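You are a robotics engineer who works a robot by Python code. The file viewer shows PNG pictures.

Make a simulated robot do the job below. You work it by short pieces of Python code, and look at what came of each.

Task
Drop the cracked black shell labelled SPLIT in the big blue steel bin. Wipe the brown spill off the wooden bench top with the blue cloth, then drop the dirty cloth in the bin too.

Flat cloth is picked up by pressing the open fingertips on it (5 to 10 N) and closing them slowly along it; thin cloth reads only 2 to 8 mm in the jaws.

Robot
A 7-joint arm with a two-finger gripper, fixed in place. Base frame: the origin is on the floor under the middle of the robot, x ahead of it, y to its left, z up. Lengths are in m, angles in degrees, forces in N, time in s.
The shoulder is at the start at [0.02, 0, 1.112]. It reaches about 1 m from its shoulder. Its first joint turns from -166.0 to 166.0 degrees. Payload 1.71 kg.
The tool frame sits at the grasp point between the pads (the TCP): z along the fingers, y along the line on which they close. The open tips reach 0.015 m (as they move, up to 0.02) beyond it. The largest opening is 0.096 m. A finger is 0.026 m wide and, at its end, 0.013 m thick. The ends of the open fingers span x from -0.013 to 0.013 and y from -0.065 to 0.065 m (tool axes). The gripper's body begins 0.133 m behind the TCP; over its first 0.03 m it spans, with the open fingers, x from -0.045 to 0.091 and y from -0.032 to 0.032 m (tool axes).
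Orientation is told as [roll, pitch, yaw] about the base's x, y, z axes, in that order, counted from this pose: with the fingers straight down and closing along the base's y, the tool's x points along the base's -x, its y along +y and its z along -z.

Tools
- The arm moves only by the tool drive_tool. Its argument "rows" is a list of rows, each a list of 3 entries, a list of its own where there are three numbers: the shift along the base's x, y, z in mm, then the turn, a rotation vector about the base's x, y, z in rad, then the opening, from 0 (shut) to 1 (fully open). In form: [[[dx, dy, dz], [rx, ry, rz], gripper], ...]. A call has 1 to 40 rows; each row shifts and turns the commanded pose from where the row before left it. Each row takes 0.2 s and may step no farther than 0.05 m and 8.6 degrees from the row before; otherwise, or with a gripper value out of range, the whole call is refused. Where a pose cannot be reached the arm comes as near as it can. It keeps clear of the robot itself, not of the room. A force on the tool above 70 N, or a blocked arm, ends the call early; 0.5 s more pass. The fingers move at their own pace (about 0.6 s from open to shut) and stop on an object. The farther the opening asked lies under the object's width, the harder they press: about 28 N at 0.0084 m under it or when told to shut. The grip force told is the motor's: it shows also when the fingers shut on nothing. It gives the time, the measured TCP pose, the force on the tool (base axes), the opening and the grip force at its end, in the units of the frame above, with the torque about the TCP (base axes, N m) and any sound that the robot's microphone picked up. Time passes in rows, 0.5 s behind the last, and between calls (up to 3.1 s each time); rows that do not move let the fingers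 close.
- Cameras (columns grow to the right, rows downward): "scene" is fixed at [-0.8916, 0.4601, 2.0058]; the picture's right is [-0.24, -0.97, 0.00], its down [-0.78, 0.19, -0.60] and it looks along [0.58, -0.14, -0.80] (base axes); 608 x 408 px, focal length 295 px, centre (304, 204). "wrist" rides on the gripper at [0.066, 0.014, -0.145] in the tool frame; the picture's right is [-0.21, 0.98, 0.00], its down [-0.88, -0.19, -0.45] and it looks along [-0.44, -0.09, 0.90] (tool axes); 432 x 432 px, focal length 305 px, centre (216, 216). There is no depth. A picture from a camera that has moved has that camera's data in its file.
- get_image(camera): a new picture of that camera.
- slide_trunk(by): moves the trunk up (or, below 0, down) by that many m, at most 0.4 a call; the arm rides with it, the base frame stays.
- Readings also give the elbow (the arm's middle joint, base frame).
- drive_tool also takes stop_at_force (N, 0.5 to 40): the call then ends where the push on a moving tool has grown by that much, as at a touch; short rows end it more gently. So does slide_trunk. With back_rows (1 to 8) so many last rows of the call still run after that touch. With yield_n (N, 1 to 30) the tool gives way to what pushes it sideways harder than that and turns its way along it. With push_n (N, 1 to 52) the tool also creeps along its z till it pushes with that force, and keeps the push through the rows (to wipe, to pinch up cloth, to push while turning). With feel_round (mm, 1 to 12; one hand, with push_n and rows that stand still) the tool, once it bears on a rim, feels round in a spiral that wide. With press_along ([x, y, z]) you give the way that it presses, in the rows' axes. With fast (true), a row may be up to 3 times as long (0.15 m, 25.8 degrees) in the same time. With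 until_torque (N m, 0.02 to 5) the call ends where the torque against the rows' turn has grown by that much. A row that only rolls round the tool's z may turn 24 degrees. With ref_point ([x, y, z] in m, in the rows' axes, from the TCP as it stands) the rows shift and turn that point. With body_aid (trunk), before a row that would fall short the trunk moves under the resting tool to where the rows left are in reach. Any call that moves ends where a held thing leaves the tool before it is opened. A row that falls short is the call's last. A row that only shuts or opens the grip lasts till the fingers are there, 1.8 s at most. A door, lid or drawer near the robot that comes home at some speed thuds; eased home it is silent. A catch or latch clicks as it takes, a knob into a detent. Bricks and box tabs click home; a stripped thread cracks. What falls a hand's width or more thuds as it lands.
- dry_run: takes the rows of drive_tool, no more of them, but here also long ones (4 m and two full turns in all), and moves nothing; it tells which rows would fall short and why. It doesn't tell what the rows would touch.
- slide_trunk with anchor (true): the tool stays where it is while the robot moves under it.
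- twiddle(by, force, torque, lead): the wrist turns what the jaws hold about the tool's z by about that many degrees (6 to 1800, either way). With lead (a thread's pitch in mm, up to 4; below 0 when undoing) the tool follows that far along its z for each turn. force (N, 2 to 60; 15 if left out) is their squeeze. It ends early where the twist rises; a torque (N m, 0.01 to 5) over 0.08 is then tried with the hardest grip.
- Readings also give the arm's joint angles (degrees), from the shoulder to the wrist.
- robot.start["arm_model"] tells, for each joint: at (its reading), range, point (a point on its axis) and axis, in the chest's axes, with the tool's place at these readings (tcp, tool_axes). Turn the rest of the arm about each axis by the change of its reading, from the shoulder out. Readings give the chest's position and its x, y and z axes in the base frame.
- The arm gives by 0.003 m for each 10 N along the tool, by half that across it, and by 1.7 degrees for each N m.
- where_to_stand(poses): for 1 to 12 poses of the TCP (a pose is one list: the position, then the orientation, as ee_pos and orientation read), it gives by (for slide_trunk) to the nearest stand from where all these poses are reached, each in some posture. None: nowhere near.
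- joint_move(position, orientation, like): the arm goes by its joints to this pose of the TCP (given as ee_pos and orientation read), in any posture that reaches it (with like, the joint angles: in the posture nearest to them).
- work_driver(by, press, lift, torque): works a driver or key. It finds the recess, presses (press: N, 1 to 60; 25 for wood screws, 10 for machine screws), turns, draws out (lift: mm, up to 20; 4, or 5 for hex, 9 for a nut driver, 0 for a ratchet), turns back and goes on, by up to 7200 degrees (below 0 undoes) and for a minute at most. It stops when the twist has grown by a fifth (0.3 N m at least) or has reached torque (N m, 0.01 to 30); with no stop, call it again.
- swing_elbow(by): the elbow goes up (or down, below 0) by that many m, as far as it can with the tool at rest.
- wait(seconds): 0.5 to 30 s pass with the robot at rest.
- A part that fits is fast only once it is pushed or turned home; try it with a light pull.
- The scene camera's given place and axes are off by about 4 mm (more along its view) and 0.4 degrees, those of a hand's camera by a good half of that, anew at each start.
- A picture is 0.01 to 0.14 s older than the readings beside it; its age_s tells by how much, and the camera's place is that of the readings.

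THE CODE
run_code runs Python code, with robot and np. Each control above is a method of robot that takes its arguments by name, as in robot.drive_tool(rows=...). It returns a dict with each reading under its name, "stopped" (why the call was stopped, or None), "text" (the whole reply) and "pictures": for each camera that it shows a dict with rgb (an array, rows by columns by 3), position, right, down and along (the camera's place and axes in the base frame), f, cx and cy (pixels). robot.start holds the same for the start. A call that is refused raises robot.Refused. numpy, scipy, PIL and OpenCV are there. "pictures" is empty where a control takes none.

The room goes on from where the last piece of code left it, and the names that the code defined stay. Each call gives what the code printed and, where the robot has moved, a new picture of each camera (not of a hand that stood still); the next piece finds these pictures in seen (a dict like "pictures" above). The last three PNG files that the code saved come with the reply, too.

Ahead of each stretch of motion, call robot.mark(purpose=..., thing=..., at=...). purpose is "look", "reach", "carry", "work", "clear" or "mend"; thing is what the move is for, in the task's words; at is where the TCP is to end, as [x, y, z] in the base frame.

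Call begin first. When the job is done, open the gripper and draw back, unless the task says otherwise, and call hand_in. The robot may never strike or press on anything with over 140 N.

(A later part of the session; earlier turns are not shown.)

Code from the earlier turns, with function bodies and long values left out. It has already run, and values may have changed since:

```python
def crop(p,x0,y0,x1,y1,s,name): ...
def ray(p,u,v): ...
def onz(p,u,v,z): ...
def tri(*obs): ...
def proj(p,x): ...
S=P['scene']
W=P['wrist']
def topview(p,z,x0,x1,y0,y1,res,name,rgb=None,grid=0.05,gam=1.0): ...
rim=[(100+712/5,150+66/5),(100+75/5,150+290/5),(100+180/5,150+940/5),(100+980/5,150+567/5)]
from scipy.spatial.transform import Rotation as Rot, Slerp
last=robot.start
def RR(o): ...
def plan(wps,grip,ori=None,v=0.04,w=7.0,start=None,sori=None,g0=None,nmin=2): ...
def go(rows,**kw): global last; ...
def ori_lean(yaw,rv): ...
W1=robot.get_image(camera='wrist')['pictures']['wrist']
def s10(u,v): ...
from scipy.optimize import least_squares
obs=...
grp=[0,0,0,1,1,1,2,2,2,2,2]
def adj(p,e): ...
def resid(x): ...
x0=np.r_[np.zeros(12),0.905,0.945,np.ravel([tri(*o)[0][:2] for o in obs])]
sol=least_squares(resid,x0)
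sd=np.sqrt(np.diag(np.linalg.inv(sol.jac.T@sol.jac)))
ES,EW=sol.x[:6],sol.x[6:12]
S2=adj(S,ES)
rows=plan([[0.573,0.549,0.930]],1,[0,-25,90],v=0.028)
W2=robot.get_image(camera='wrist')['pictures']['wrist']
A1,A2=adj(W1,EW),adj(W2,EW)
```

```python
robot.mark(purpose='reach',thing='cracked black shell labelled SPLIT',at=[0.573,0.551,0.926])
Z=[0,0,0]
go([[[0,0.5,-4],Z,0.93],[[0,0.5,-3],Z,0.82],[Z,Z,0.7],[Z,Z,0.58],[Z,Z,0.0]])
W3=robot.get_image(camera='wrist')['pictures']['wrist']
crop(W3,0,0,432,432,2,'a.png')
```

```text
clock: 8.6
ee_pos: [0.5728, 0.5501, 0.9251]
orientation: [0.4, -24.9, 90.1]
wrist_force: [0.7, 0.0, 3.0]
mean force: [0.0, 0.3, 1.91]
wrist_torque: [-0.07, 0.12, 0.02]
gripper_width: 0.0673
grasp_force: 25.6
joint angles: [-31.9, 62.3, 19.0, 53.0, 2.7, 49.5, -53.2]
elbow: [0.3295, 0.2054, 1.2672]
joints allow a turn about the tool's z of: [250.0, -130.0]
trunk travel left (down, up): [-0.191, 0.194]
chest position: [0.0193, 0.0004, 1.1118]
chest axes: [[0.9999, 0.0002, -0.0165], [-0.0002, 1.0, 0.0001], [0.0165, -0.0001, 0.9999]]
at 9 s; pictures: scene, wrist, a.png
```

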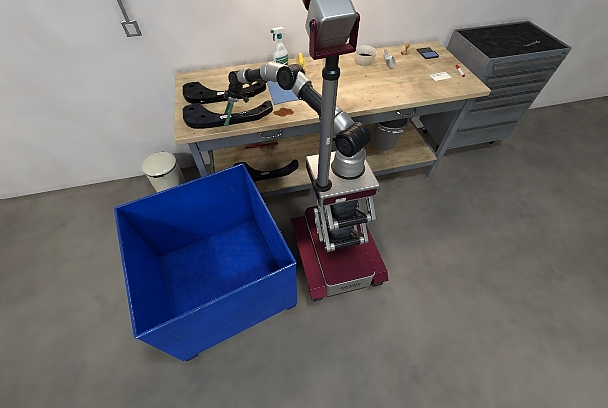

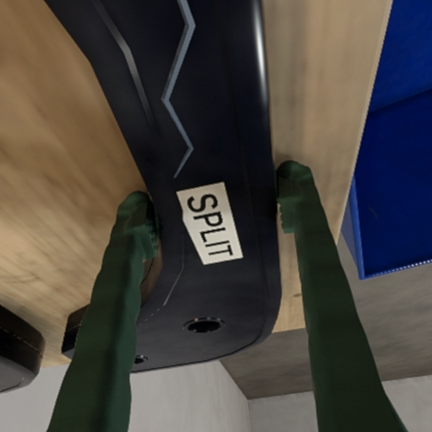

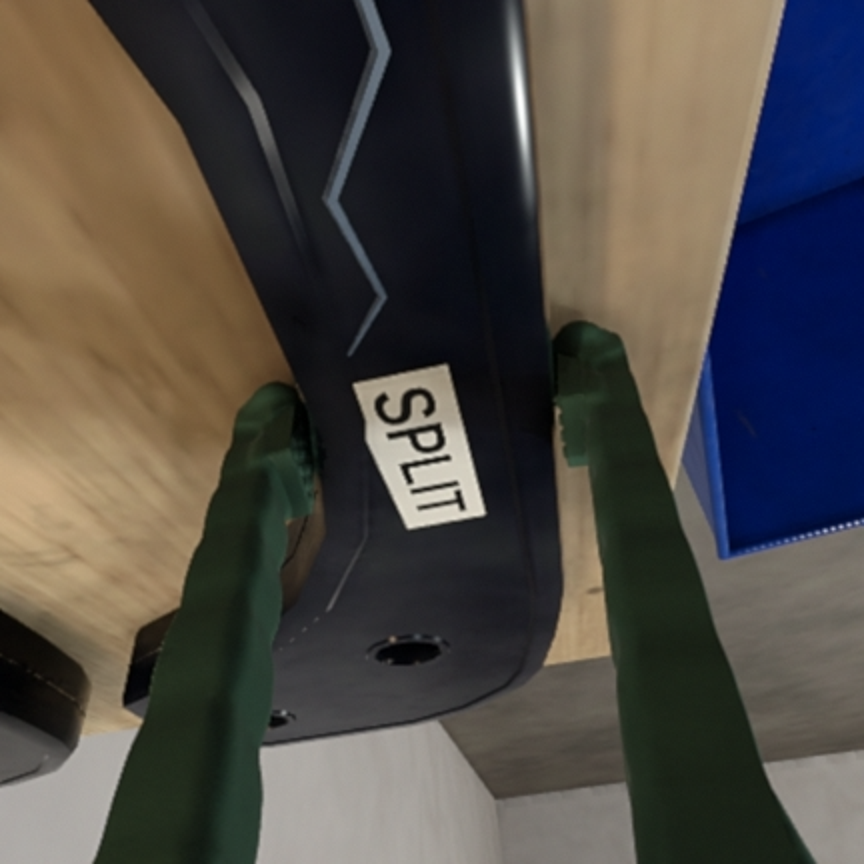

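```python
robot.mark(purpose='carry',thing='cracked black shell labelled SPLIT',at=[0.555,0.55,1.01])
rows=plan([[0.571,0.55,0.96],[0.555,0.55,1.01]],0,None,v=0.02)
print(len(rows),robot.dry_run(rows=rows)['text'])
go(rows)
W4=robot.get_image(camera='wrist')['pictures']['wrist']
S4=robot.get_image(camera='scene')['pictures']['scene']
crop(S4,160,30,320,150,6,'a.png')
```

```text
7 every row is in reach
clock: 10.8
ee_pos: [0.5558, 0.5513, 1.0101]
orientation: [0.4, -25.0, 89.9]
wrist_force: [0.8, -0.4, -2.8]
wrist_torque: [-0.13, 0.08, -0.02]
gripper_width: 0.0658
grasp_force: 26.8
joint angles: [-32.2, 54.7, 19.5, 54.5, 3.0, 55.0, -50.2]
elbow: [0.308, 0.1944, 1.3166]
joints allow a turn about the tool's z of: [240.0, -140.0]
trunk travel left (down, up): [-0.191, 0.194]
chest position: [0.0196, 0.0007, 1.1118]
chest axes: [[0.9999, 0.0002, -0.0169], [-0.0002, 1.0, -0.0002], [0.0169, 0.0002, 0.9999]]
at 11 s; pictures: scene, wrist, a.png
```

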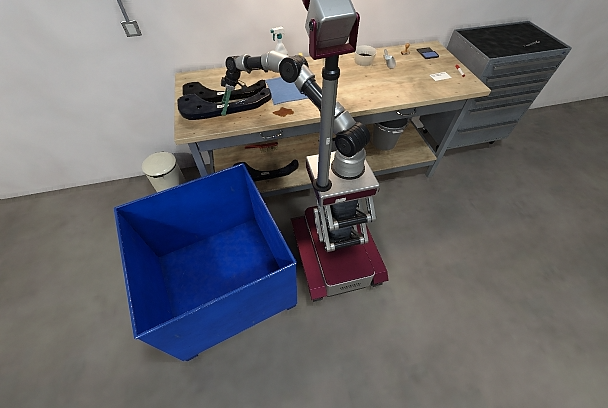

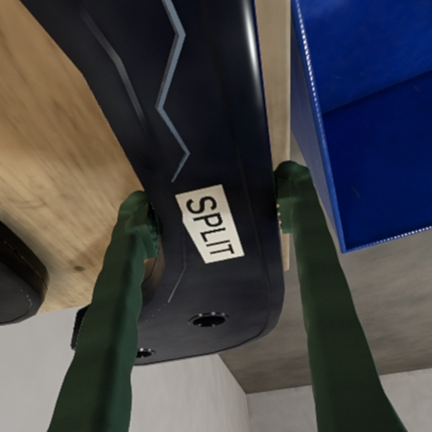

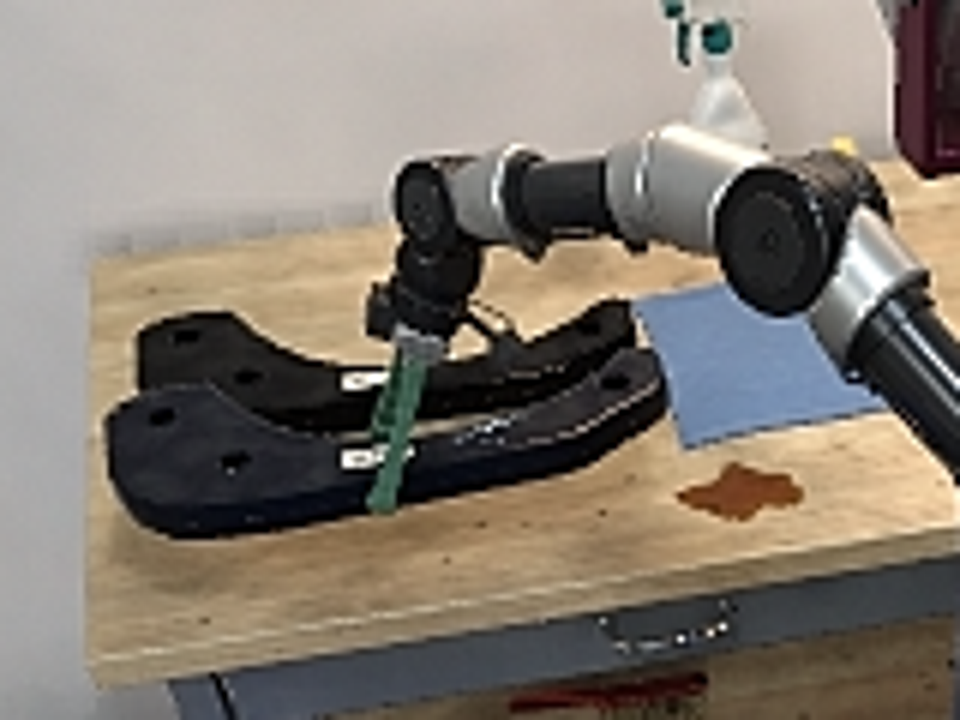

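```python
rows=plan([[0.27,0.71,1.0],[0.06,0.78,0.83],[0.025,0.785,0.60]],0,[0,-25,92],v=0.04)
d=robot.dry_run(rows=rows)['text'];print(len(rows),d)
if d.startswith('every'):
    robot.mark(purpose='carry',thing='cracked black shell labelled SPLIT',at=[0.025,0.785,0.60])
    go(rows)
    S5=robot.get_image(camera='scene')['pictures']['scene']
    crop(S5,90,60,390,370,3,'a.png')
```

```text
24 every row is in reach
clock: 16.0
ee_pos: [0.0238, 0.7828, 0.6006]
orientation: [0.0, -25.0, 92.7]
wrist_force: [-0.2, -0.1, -3.0]
wrist_torque: [-0.11, 0.11, -0.02]
gripper_width: 0.0651
grasp_force: 26.0
joint angles: [-90.0, 96.2, 1.7, 35.4, -3.4, 23.2, -0.5]
elbow: [0.0193, 0.3944, 1.0283]
joints allow a turn about the tool's z of: [0.0, -190.0]
trunk travel left (down, up): [-0.191, 0.194]
chest position: [0.0175, 0.0009, 1.1112]
chest axes: [[0.9999, -0.0002, -0.0164], [0.0002, 1.0, -0.0004], [0.0164, 0.0004, 0.9999]]
at 16 s; pictures: scene, wrist, a.png
```

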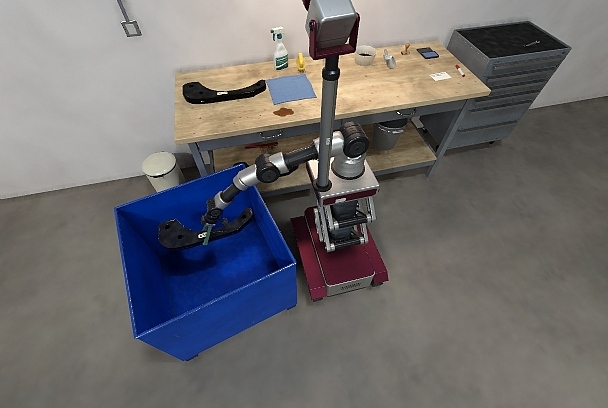

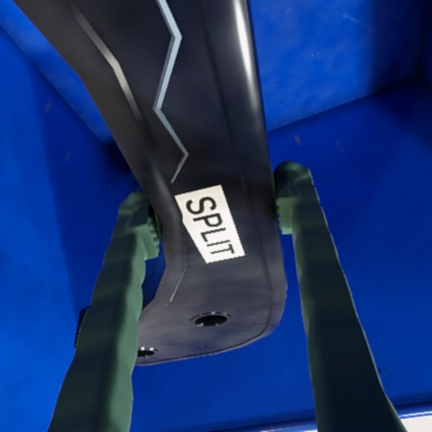

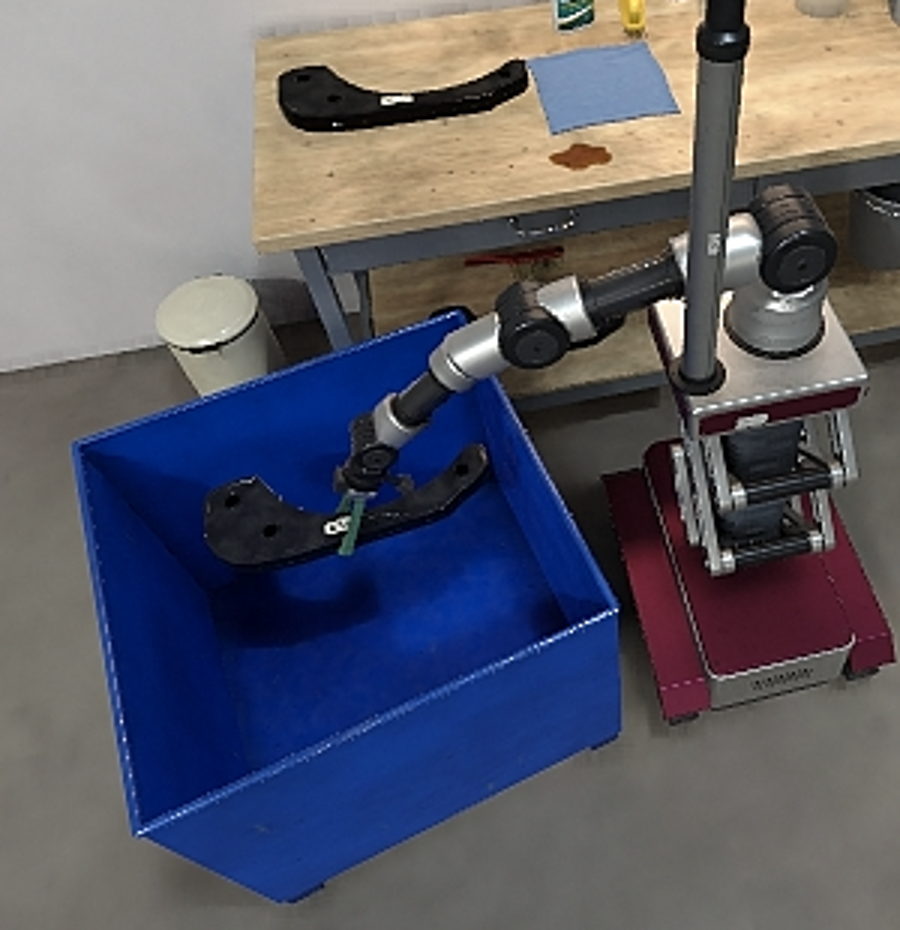

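```python
robot.mark(purpose='clear',thing='cracked black shell labelled SPLIT',at=last['ee_pos'])
go([[Z,Z,1.0]])
def avg(cam,n=8):
    ps=[robot.get_image(camera=cam)['pictures'][cam] for i in range(n)]
    q=dict(ps[-1]);q['rgb']=np.mean([p['rgb'].astype(float) for p in ps],0).astype(np.uint8)
    return adj(q,ES if cam=='scene' else EW)
S6=avg('scene')
topview(S6,0.90,0.42,1.15,-0.25,0.65,0.0009,'a.png')
topview(adj(W,EW),0.90,0.42,1.15,-0.25,0.65,0.0009,'b.png')
```

```text
clock: 17.3
ee_pos: [0.0258, 0.7826, 0.5995]
orientation: [-0.2, -25.1, 92.1]
wrist_force: [-0.8, -0.6, -0.7]
mean force: [-0.06, 0.1, -0.52]
wrist_torque: [-0.06, -0.02, -0.02]
gripper_width: 0.0959
grasp_force: 0.0
joint angles: [-90.2, 96.6, 1.3, 34.8, -3.3, 23.6, 0.0]
elbow: [0.0183, 0.3948, 1.0235]
joints allow a turn about the tool's z of: [0.0, -190.0]
trunk travel left (down, up): [-0.191, 0.194]
chest position: [0.0175, 0.0006, 1.1112]
chest axes: [[0.9999, -0.0002, -0.0164], [0.0002, 1.0, -0.0001], [0.0164, 0.0001, 0.9999]]
heard: thud
at 17 s; pictures: scene, wrist, a.png, b.png
```

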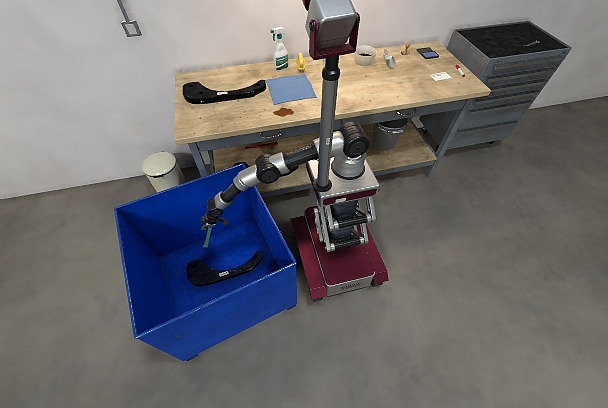

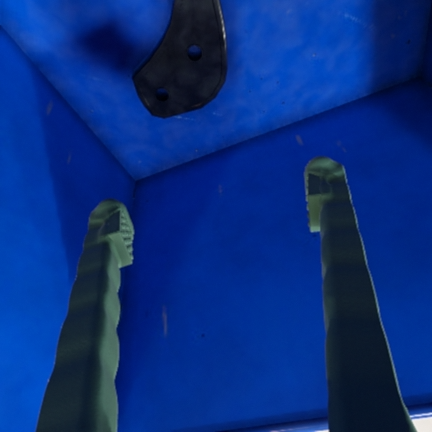

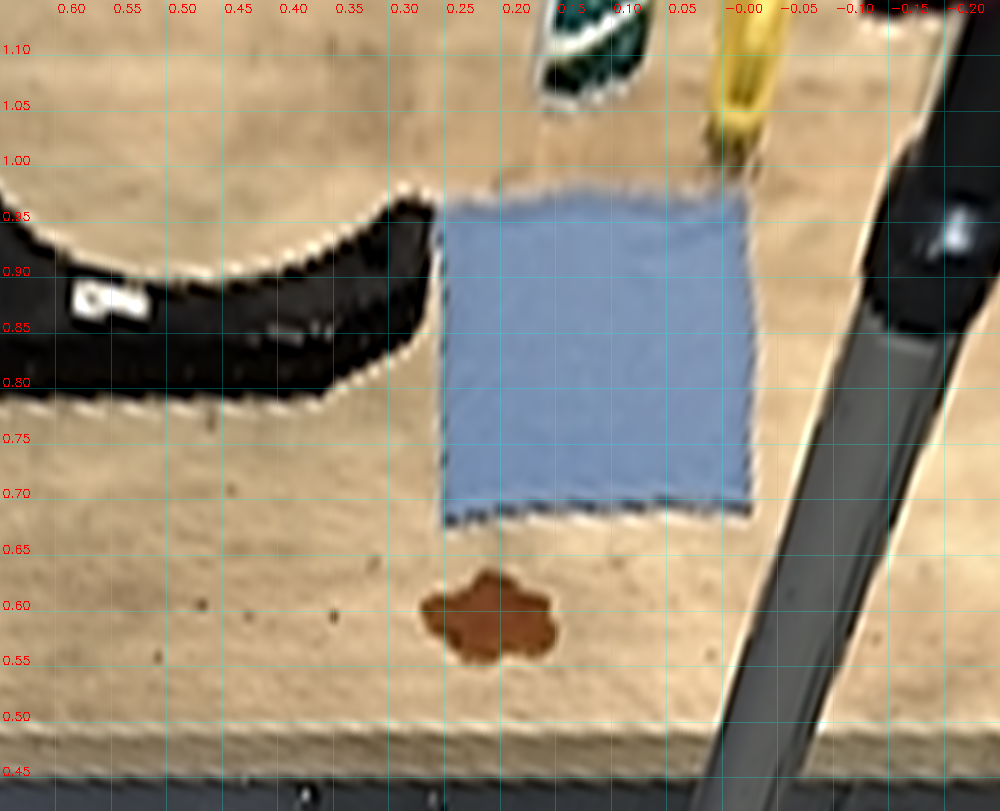

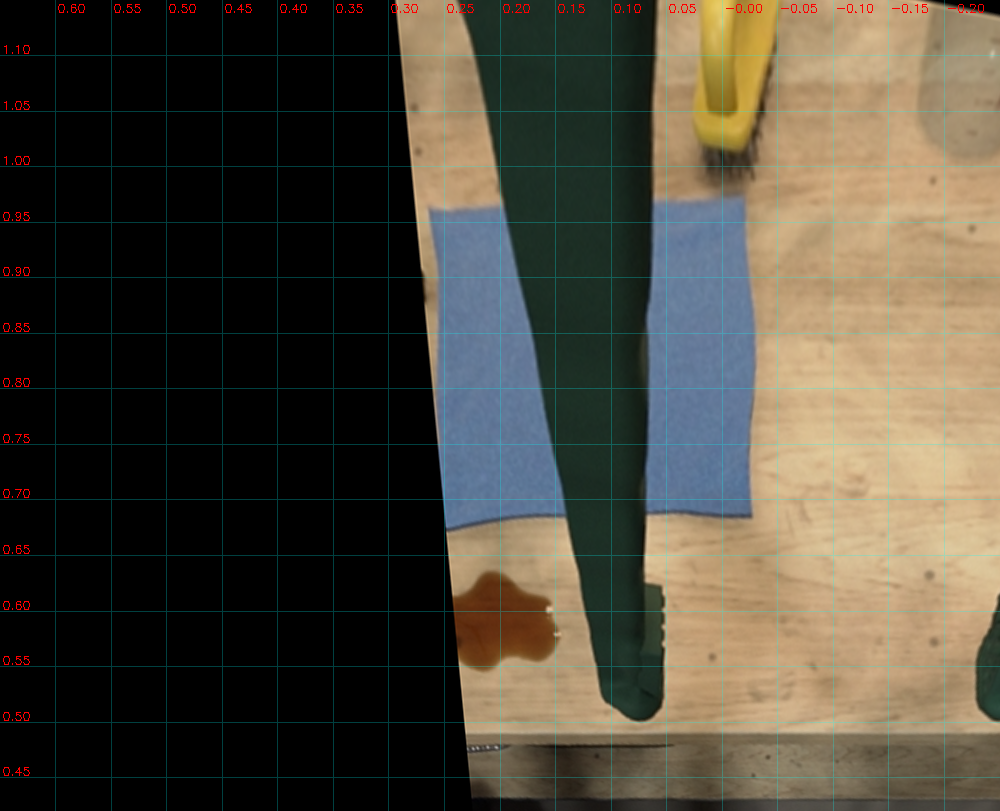

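```python
rows=plan([[0.09,0.73,0.84],[0.38,0.52,1.02],[0.68,0.19,1.02],[0.77,0.115,0.935]],1,[0,-12,0],v=0.048)
d=robot.dry_run(rows=rows)['text'];print(len(rows),d)
if d.startswith('every'):
    robot.mark(purpose='reach',thing='blue cloth',at=[0.77,0.115,0.918])
    go(rows)
    W7=avg('wrist',3);crop(W7,0,0,432,432,2,'a.png')
```

```text
29 every row is in reach
clock: 23.7
ee_pos: [0.7674, 0.1139, 0.9341]
orientation: [-0.3, -11.6, 0.3]
wrist_force: [0.1, 0.3, 0.3]
wrist_torque: [0.02, 0.02, 0.01]
gripper_width: 0.0959
grasp_force: 0.1
joint angles: [-15.4, 58.4, -13.2, 55.3, 10.8, 55.0, 4.0]
elbow: [0.3707, 0.0878, 1.2933]
joints allow a turn about the tool's z of: [180.0, -200.0]
trunk travel left (down, up): [-0.191, 0.194]
chest position: [0.0188, -0.0004, 1.1133]
chest axes: [[0.9999, -0.0001, -0.0167], [0.0001, 1.0, -0.0001], [0.0167, 0.0001, 0.9999]]
at 24 s; pictures: scene, wrist, a.png
```

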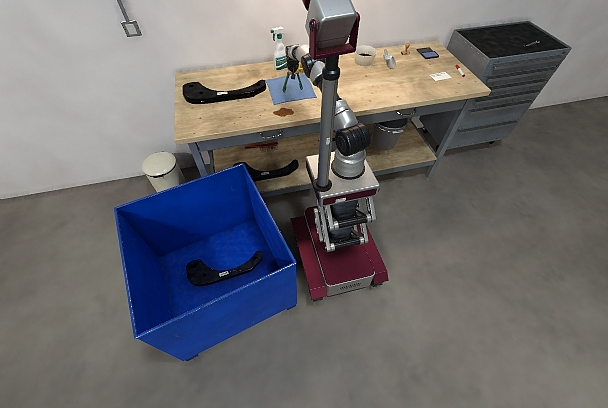

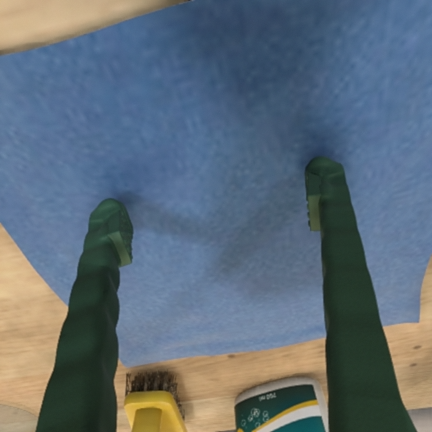

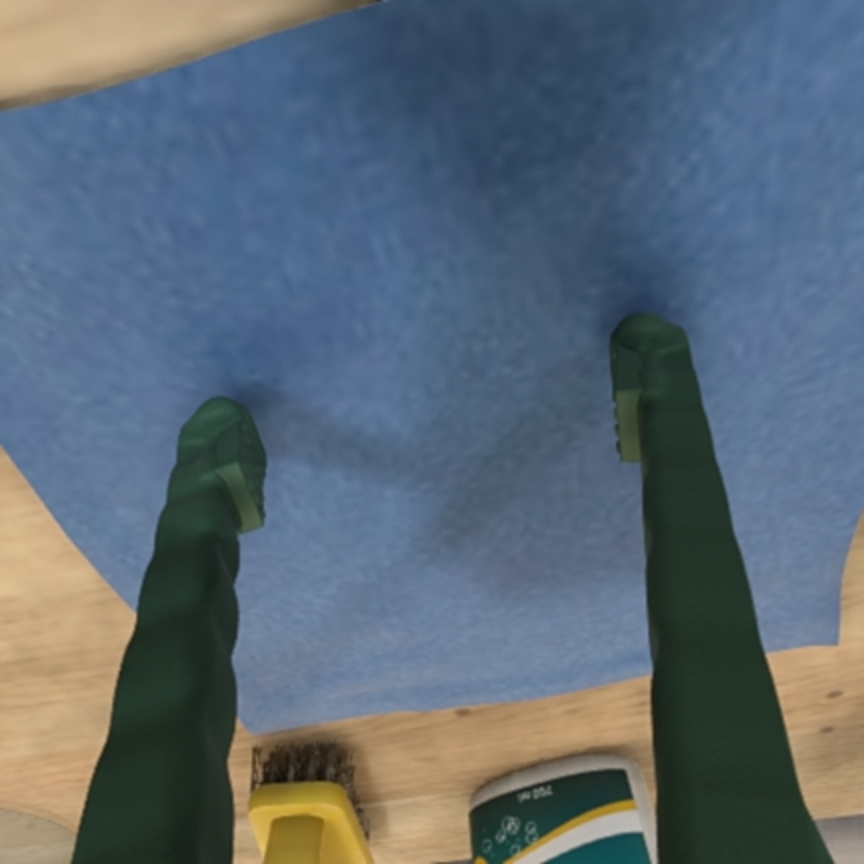

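```python
robot.mark(purpose='reach',thing='blue cloth',at=[0.769,0.114,0.915])
go([[[0,0,-3],Z,1.0]]*10,stop_at_force=4)
```

```text
clock: 25.7
ee_pos: [0.7691, 0.116, 0.9187]
orientation: [-0.3, -11.7, 0.3]
wrist_force: [0.5, 0.1, 1.9]
wrist_torque: [0.04, 0.02, 0.01]
gripper_width: 0.0959
grasp_force: 0.1
joint angles: [-15.4, 59.4, -13.0, 55.6, 10.8, 53.6, 4.1]
elbow: [0.3738, 0.0893, 1.2852]
joints allow a turn about the tool's z of: [180.0, -200.0]
trunk travel left (down, up): [-0.191, 0.194]
chest position: [0.0188, -0.0005, 1.1132]
chest axes: [[0.9999, -0.0001, -0.0167], [0.0001, 1.0, 0.0], [0.0167, 0.0, 0.9999]]
stopped in row 8: the force on the tool changed by as much as was asked; the commanded pose now lies on the row's line, as far along as the tool got
at 26 s; pictures: scene, wrist
```

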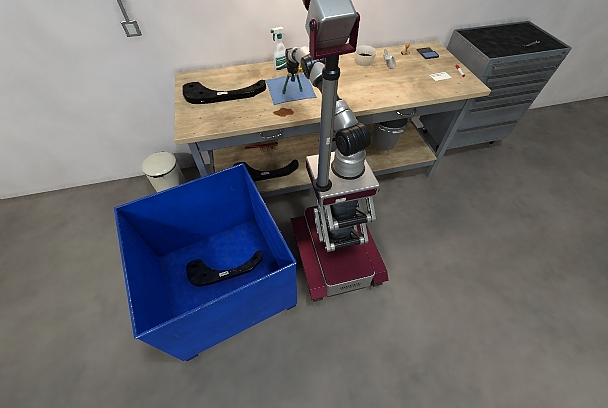

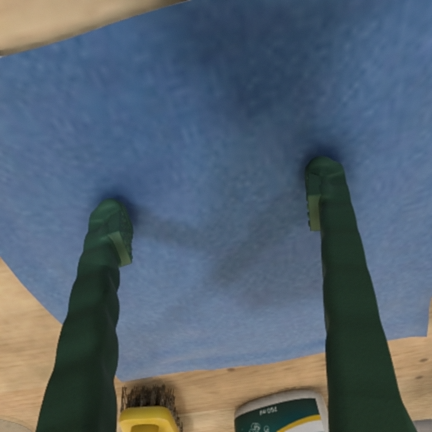

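```python
robot.mark(purpose='reach',thing='blue cloth',at=[0.769,0.116,0.919])
rows=[[Z,Z,1.0]]*2+[[Z,Z,float(g)] for g in np.linspace(0.95,0.0,18)]
go(rows,push_n=7,press_along=[0,0,-1])
W8=avg('wrist',3);crop(W8,0,0,432,432,2,'a.png')
S8=avg('scene',3);crop(S8,230,40,350,140,8,'b.png')
```

```text
clock: 30.0
ee_pos: [0.7691, 0.1155, 0.9234]
orientation: [-0.2, -12.1, 0.2]
wrist_force: [0.9, -0.7, 7.1]
mean force: [0.34, -0.15, 7.39]
wrist_torque: [-0.03, -0.05, -0.02]
gripper_width: 0.0088
grasp_force: 16.2
joint angles: [-15.3, 58.8, -12.9, 56.3, 10.8, 53.1, 4.1]
elbow: [0.3741, 0.0882, 1.2905]
joints allow a turn about the tool's z of: [180.0, -200.0]
trunk travel left (down, up): [-0.191, 0.194]
chest position: [0.0184, -0.0005, 1.1132]
chest axes: [[0.9999, -0.0001, -0.0162], [0.0001, 1.0, 0.0001], [0.0162, -0.0001, 0.9999]]
at 30 s; pictures: scene, wrist, a.png, b.png
```

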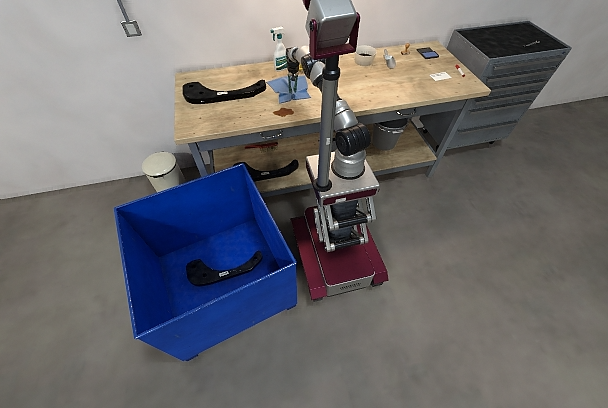

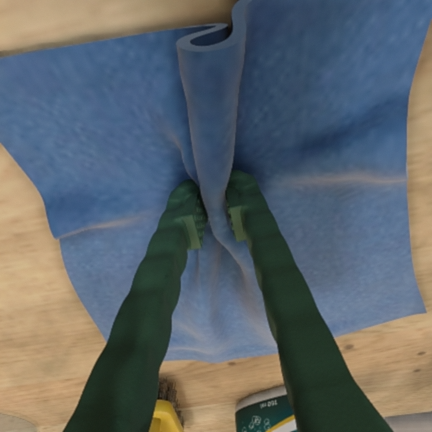

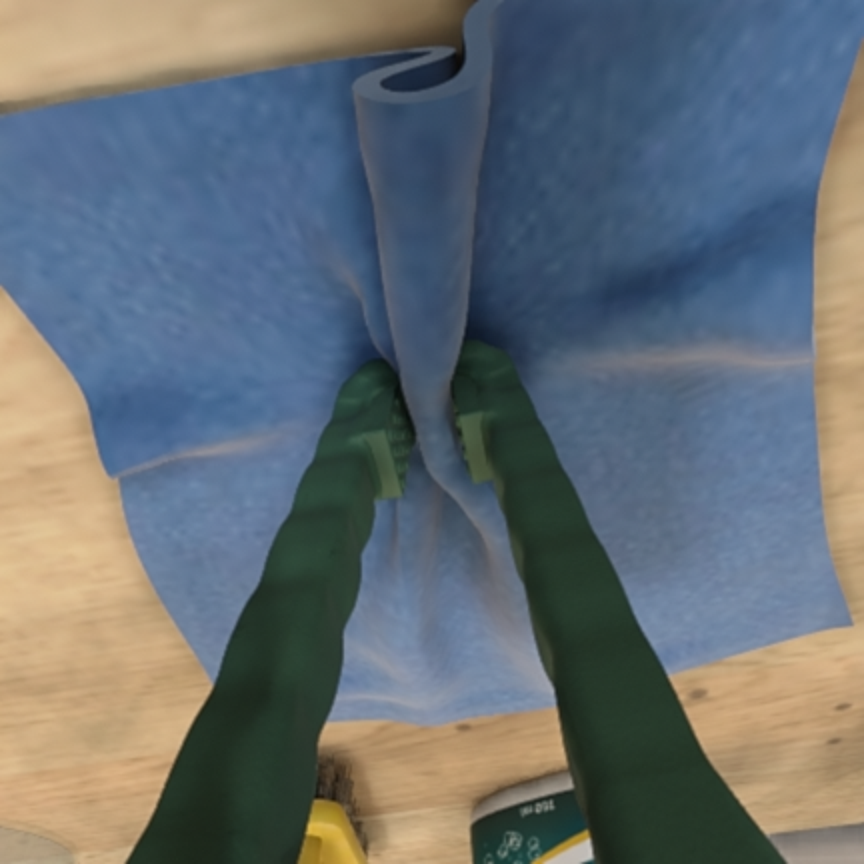

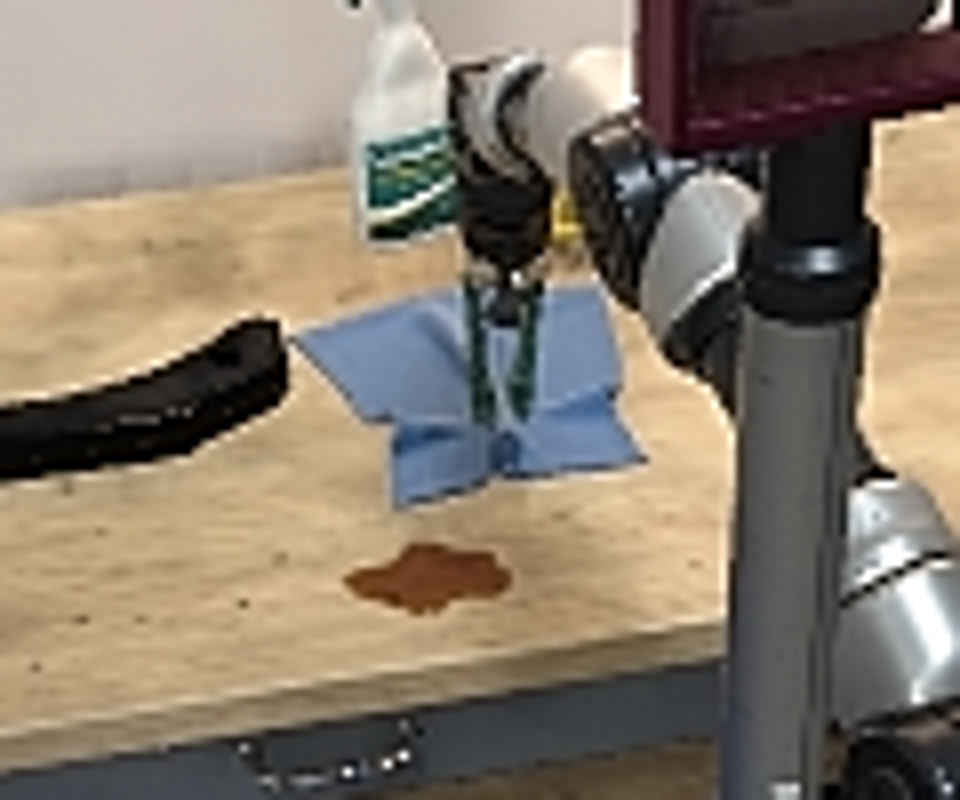

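```python
robot.mark(purpose='carry',thing='blue cloth',at=[0.625,0.125,0.926])
rows=plan([[0.755,0.115,0.943],[0.645,0.122,0.943],[0.625,0.125,0.926]],0,[0,0,0],v=0.022)
print(len(rows),robot.dry_run(rows=rows)['text'])
go(rows)
S9=avg('scene',3);crop(S9,230,40,350,140,8,'b.png')
```

```text
10 every row is in reach
clock: 32.4
ee_pos: [0.6247, 0.1236, 0.9241]
orientation: [0.1, 0.0, -0.1]
wrist_force: [0.8, -0.6, 4.2]
wrist_torque: [-0.05, -0.07, -0.04]
gripper_width: 0.0088
grasp_force: 15.8
joint angles: [-19.0, 45.2, -11.5, 83.8, 10.4, 51.1, 4.5]
elbow: [0.3179, 0.0972, 1.3691]
joints allow a turn about the tool's z of: [200.0, -220.0]
trunk travel left (down, up): [-0.191, 0.194]
chest position: [0.0186, -0.0004, 1.1133]
chest axes: [[0.9999, -0.0001, -0.0165], [0.0, 1.0, -0.0001], [0.0165, 0.0001, 0.9999]]
at 32 s; pictures: scene, wrist, b.png
```

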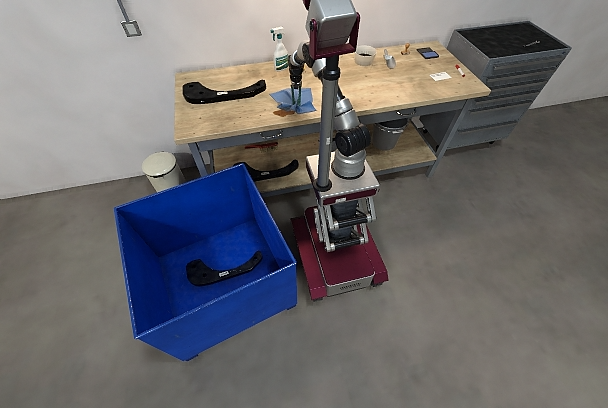

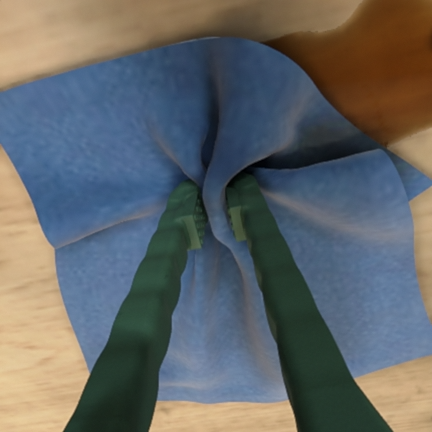

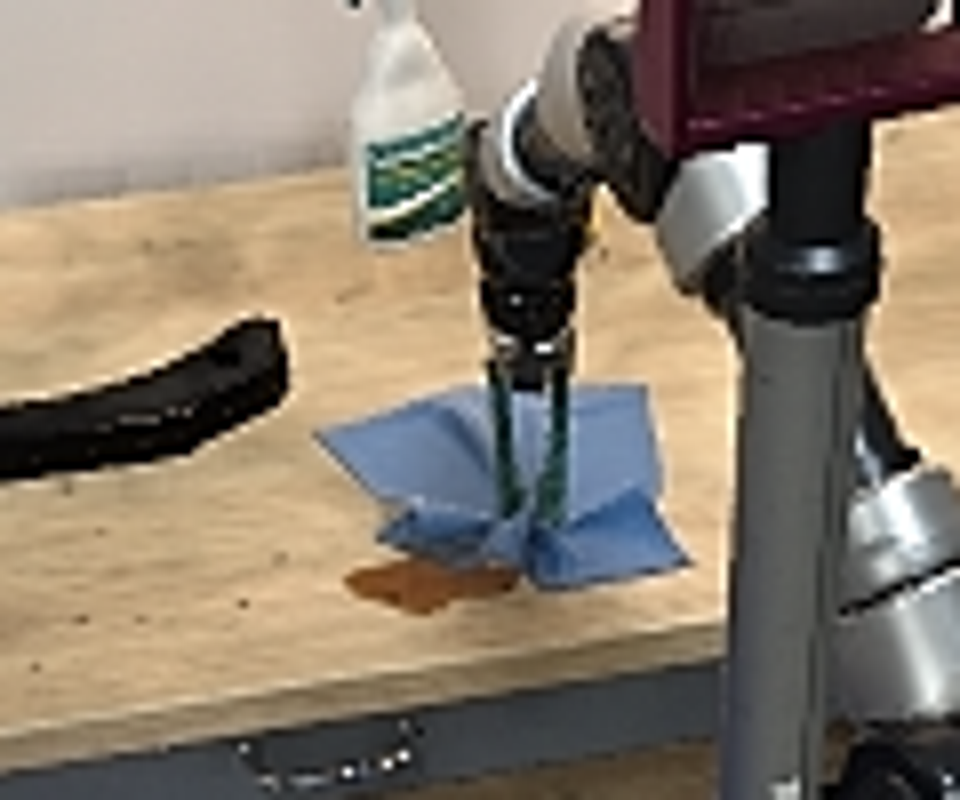

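```python
def lanes(pts,step=0.018):
    pts=np.array(pts,float);rows=[]
    for a,b in zip(pts[:-1],pts[1:]):
        n=int(np.ceil(np.linalg.norm(b-a)/step-1e-6))
        rows+=[[[*((b-a)/n*1000).tolist(),0],Z,0.0]]*n
    return rows
pts=[(0.625,0.124),(0.625,0.275),(0.613,0.288),(0.600,0.277),(0.600,0.135),(0.588,0.122)]
rows=lanes(pts);print(len(rows))
robot.mark(purpose='work',thing='brown spill',at=[0.588,0.122,0.923])
go(rows,push_n=8)
S9=avg('scene',3);crop(S9,230,40,350,140,8,'b.png')
```

```text
20
clock: 36.9
ee_pos: [0.5893, 0.1234, 0.923]
orientation: [0.1, 0.3, 0.3]
wrist_force: [-0.2, 1.1, 7.3]
wrist_torque: [-0.02, -0.05, -0.01]
gripper_width: 0.0084
grasp_force: 14.7
joint angles: [-19.3, 41.1, -10.2, 92.4, 9.3, 46.7, 5.0]
elbow: [0.2995, 0.0905, 1.3884]
joints allow a turn about the tool's z of: [200.0, -230.0]
trunk travel left (down, up): [-0.191, 0.194]
chest position: [0.0186, -0.0003, 1.1132]
chest axes: [[0.9999, 0.0, -0.0164], [0.0, 1.0, -0.0002], [0.0164, 0.0002, 0.9999]]
at 37 s; pictures: scene, wrist, b.png
```

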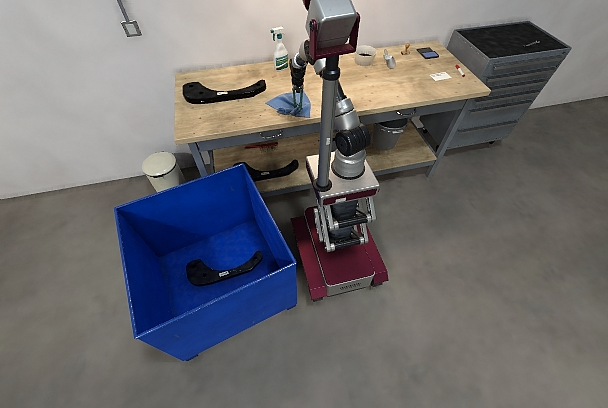

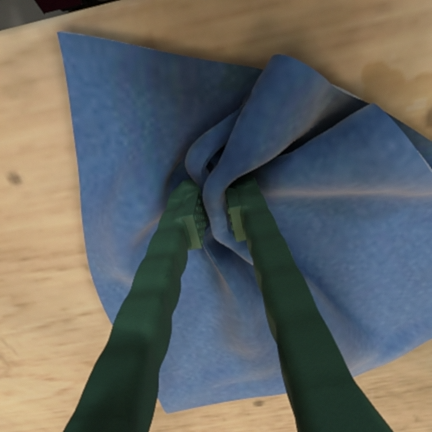

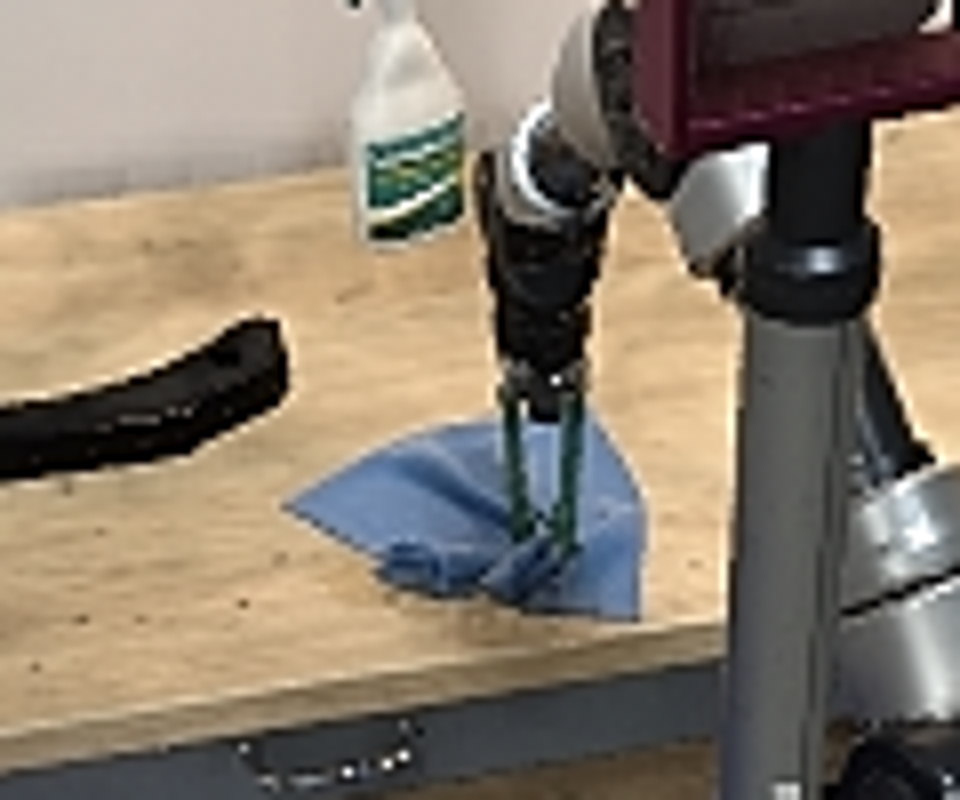

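```python
pts=[(0.588,0.122),(0.575,0.135),(0.575,0.279),(0.563,0.291),(0.551,0.279),(0.551,0.117)]
rows=lanes(pts,0.0185);print(len(rows))
robot.mark(purpose='work',thing='brown spill',at=[0.551,0.117,0.923])
go(rows,push_n=8)
S9=avg('scene',6);crop(S9,230,40,350,140,8,'b.png')
W9=avg('wrist',4);crop(W9,0,0,432,432,2,'a.png')
```

```text
20
clock: 41.3
ee_pos: [0.551, 0.1185, 0.9229]
orientation: [0.3, 0.4, 0.3]
wrist_force: [-0.3, 2.5, 5.8]
wrist_torque: [0.01, -0.02, -0.04]
gripper_width: 0.0084
grasp_force: 14.8
joint angles: [-19.4, 36.8, -9.1, 101.2, 8.5, 41.9, 5.7]
elbow: [0.2774, 0.0829, 1.4113]
joints allow a turn about the tool's z of: [210.0, -230.0]
trunk travel left (down, up): [-0.191, 0.194]
chest position: [0.0185, -0.0006, 1.1132]
chest axes: [[0.9999, 0.0, -0.0163], [0.0, 1.0, 0.0001], [0.0163, -0.0001, 0.9999]]
at 42 s; pictures: scene, wrist, b.png, a.png
```

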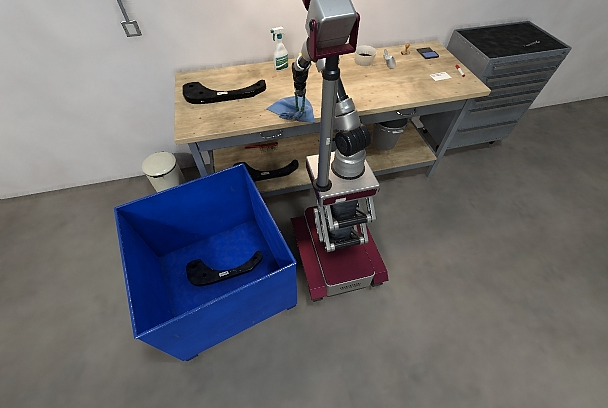

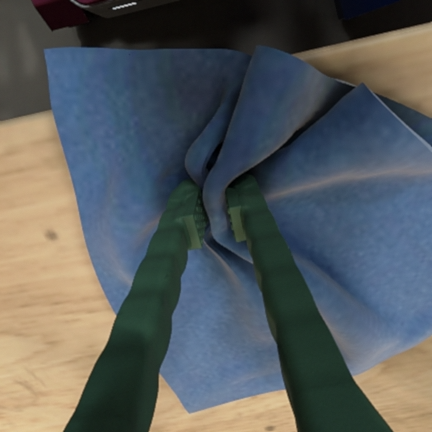

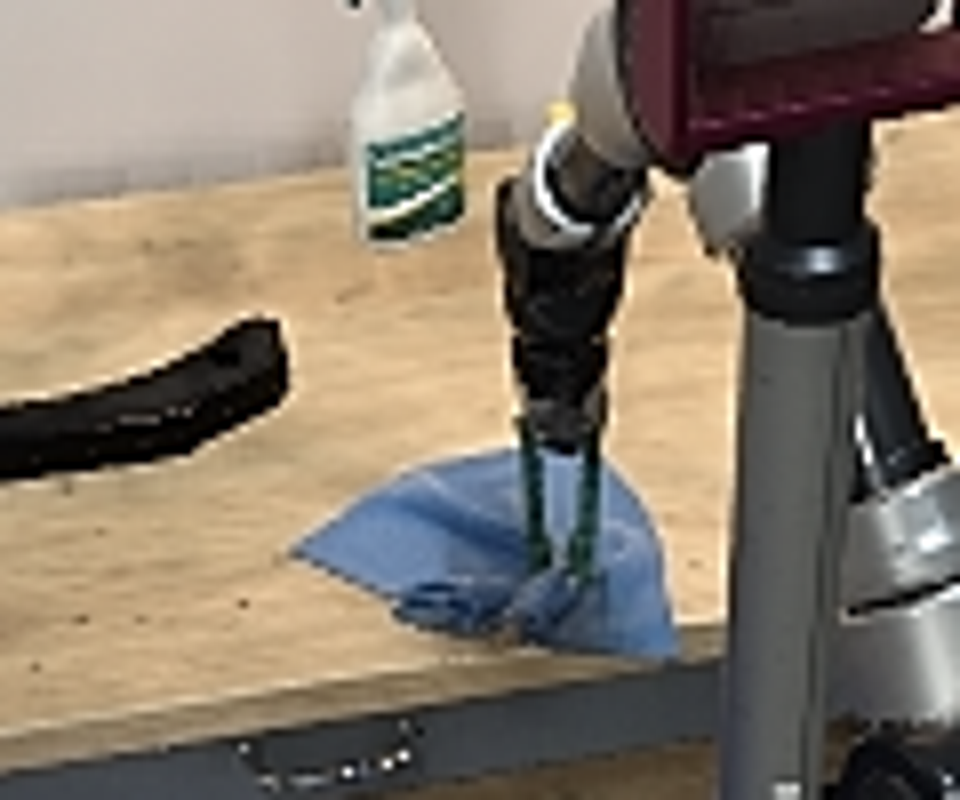

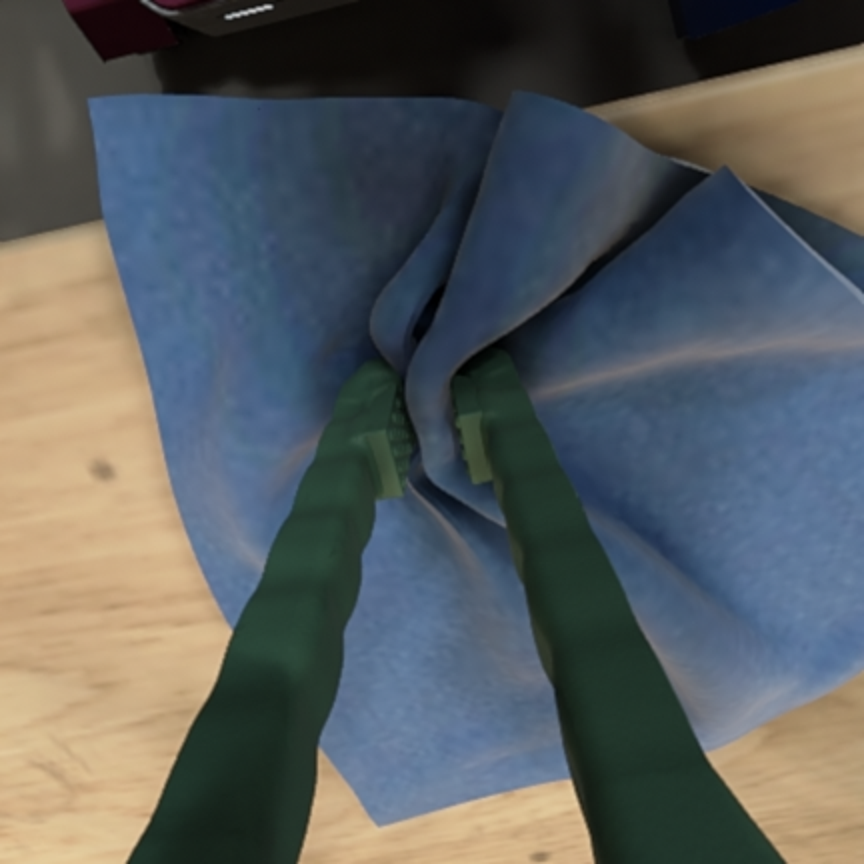

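```python
pts=[(0.551,0.117),(0.580,0.124),(0.592,0.142),(0.594,0.30),(0.585,0.335)]
rows=lanes(pts,0.0185);print(len(rows))
robot.mark(purpose='work',thing='brown spill',at=[0.585,0.335,0.923])
go(rows,push_n=8)
S10=avg('scene',8);crop(S10,230,40,350,140,8,'b.png')
W10=avg('wrist',4);crop(W10,0,0,432,432,2,'a.png')
```

```text
15
clock: 45.0
ee_pos: [0.5863, 0.3348, 0.9227]
orientation: [-0.2, 0.4, 0.1]
wrist_force: [-0.7, -2.9, 7.6]
wrist_torque: [-0.09, -0.02, -0.05]
gripper_width: 0.0084
grasp_force: 15.0
joint angles: [-36.4, 51.1, -9.2, 71.5, 7.9, 57.6, 26.3]
elbow: [0.2958, 0.1941, 1.3348]
joints allow a turn about the tool's z of: [170.0, -230.0]
trunk travel left (down, up): [-0.191, 0.194]
chest position: [0.0184, -0.0009, 1.1132]
chest axes: [[0.9999, 0.0, -0.0162], [0.0, 1.0, 0.0004], [0.0162, -0.0004, 0.9999]]
at 45 s; pictures: scene, wrist, b.png, a.png
```

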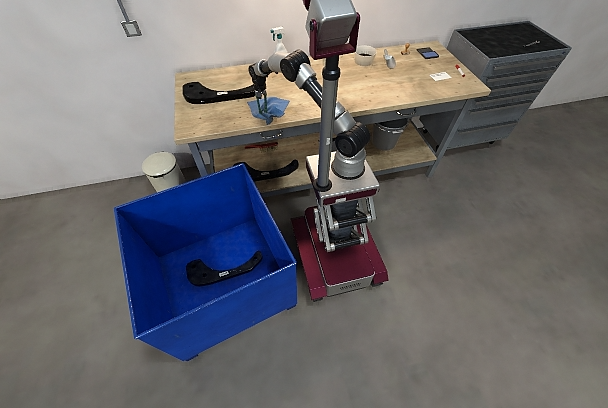

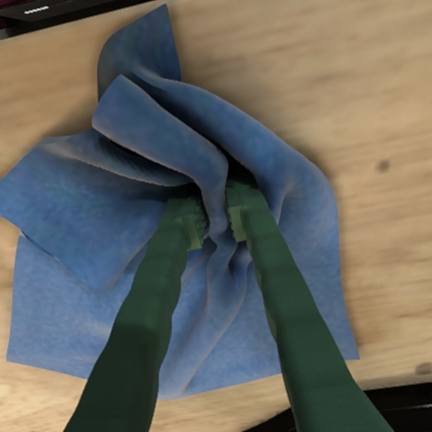

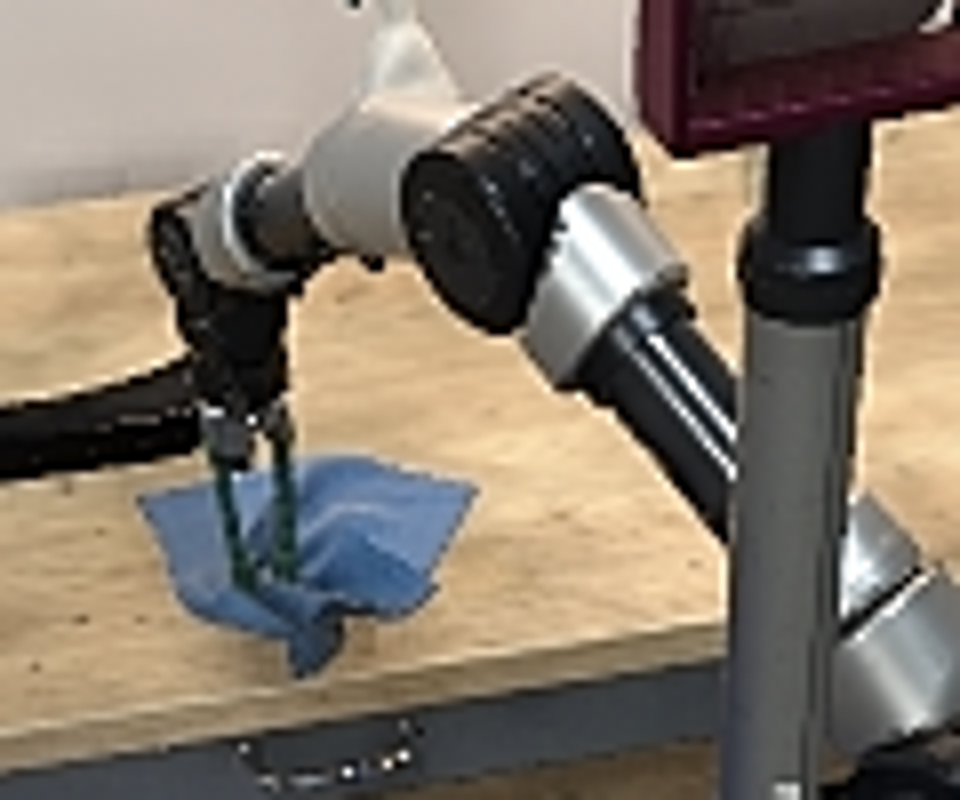

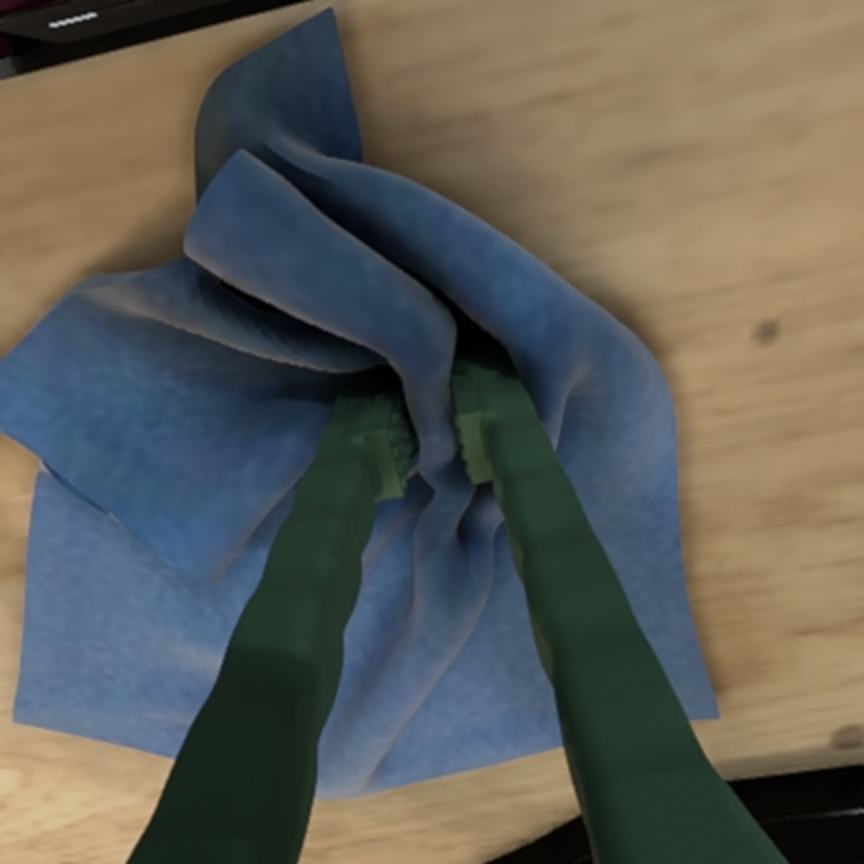

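```python
rows=plan([[0.575,0.36,1.03],[0.475,0.445,1.16]],0,[0,0,0],v=0.035)
d=robot.dry_run(rows=rows)['text'];print(len(rows),d)
if d.startswith('every'):
    robot.mark(purpose='carry',thing='dirty blue cloth',at=[0.475,0.445,1.16])
    go(rows)
    S11=avg('scene',10);crop(S11,210,40,350,160,7,'b.png')
    W11=avg('wrist',6);crop(W11,0,0,432,432,2,'a.png')
    topview(W11,0.90,0.45,0.80,0.0,0.45,0.0005,'c.png')
```

```text
11 every row is in reach
clock: 47.7
ee_pos: [0.4756, 0.4465, 1.1557]
orientation: [-0.1, -0.1, 0.1]
wrist_force: [0.6, 0.1, -0.6]
wrist_torque: [0.01, -0.03, -0.02]
gripper_width: 0.0084
grasp_force: 14.7
joint angles: [-50.3, 39.1, -9.1, 54.4, 4.9, 86.2, 42.9]
elbow: [0.2052, 0.2136, 1.4007]
joints allow a turn about the tool's z of: [140.0, -230.0]
trunk travel left (down, up): [-0.191, 0.194]
chest position: [0.0188, -0.0005, 1.1132]
chest axes: [[0.9999, 0.0, -0.0166], [0.0, 1.0, 0.0], [0.0166, 0.0, 0.9999]]
at 49 s; pictures: scene, wrist, b.png, a.png, c.png
```

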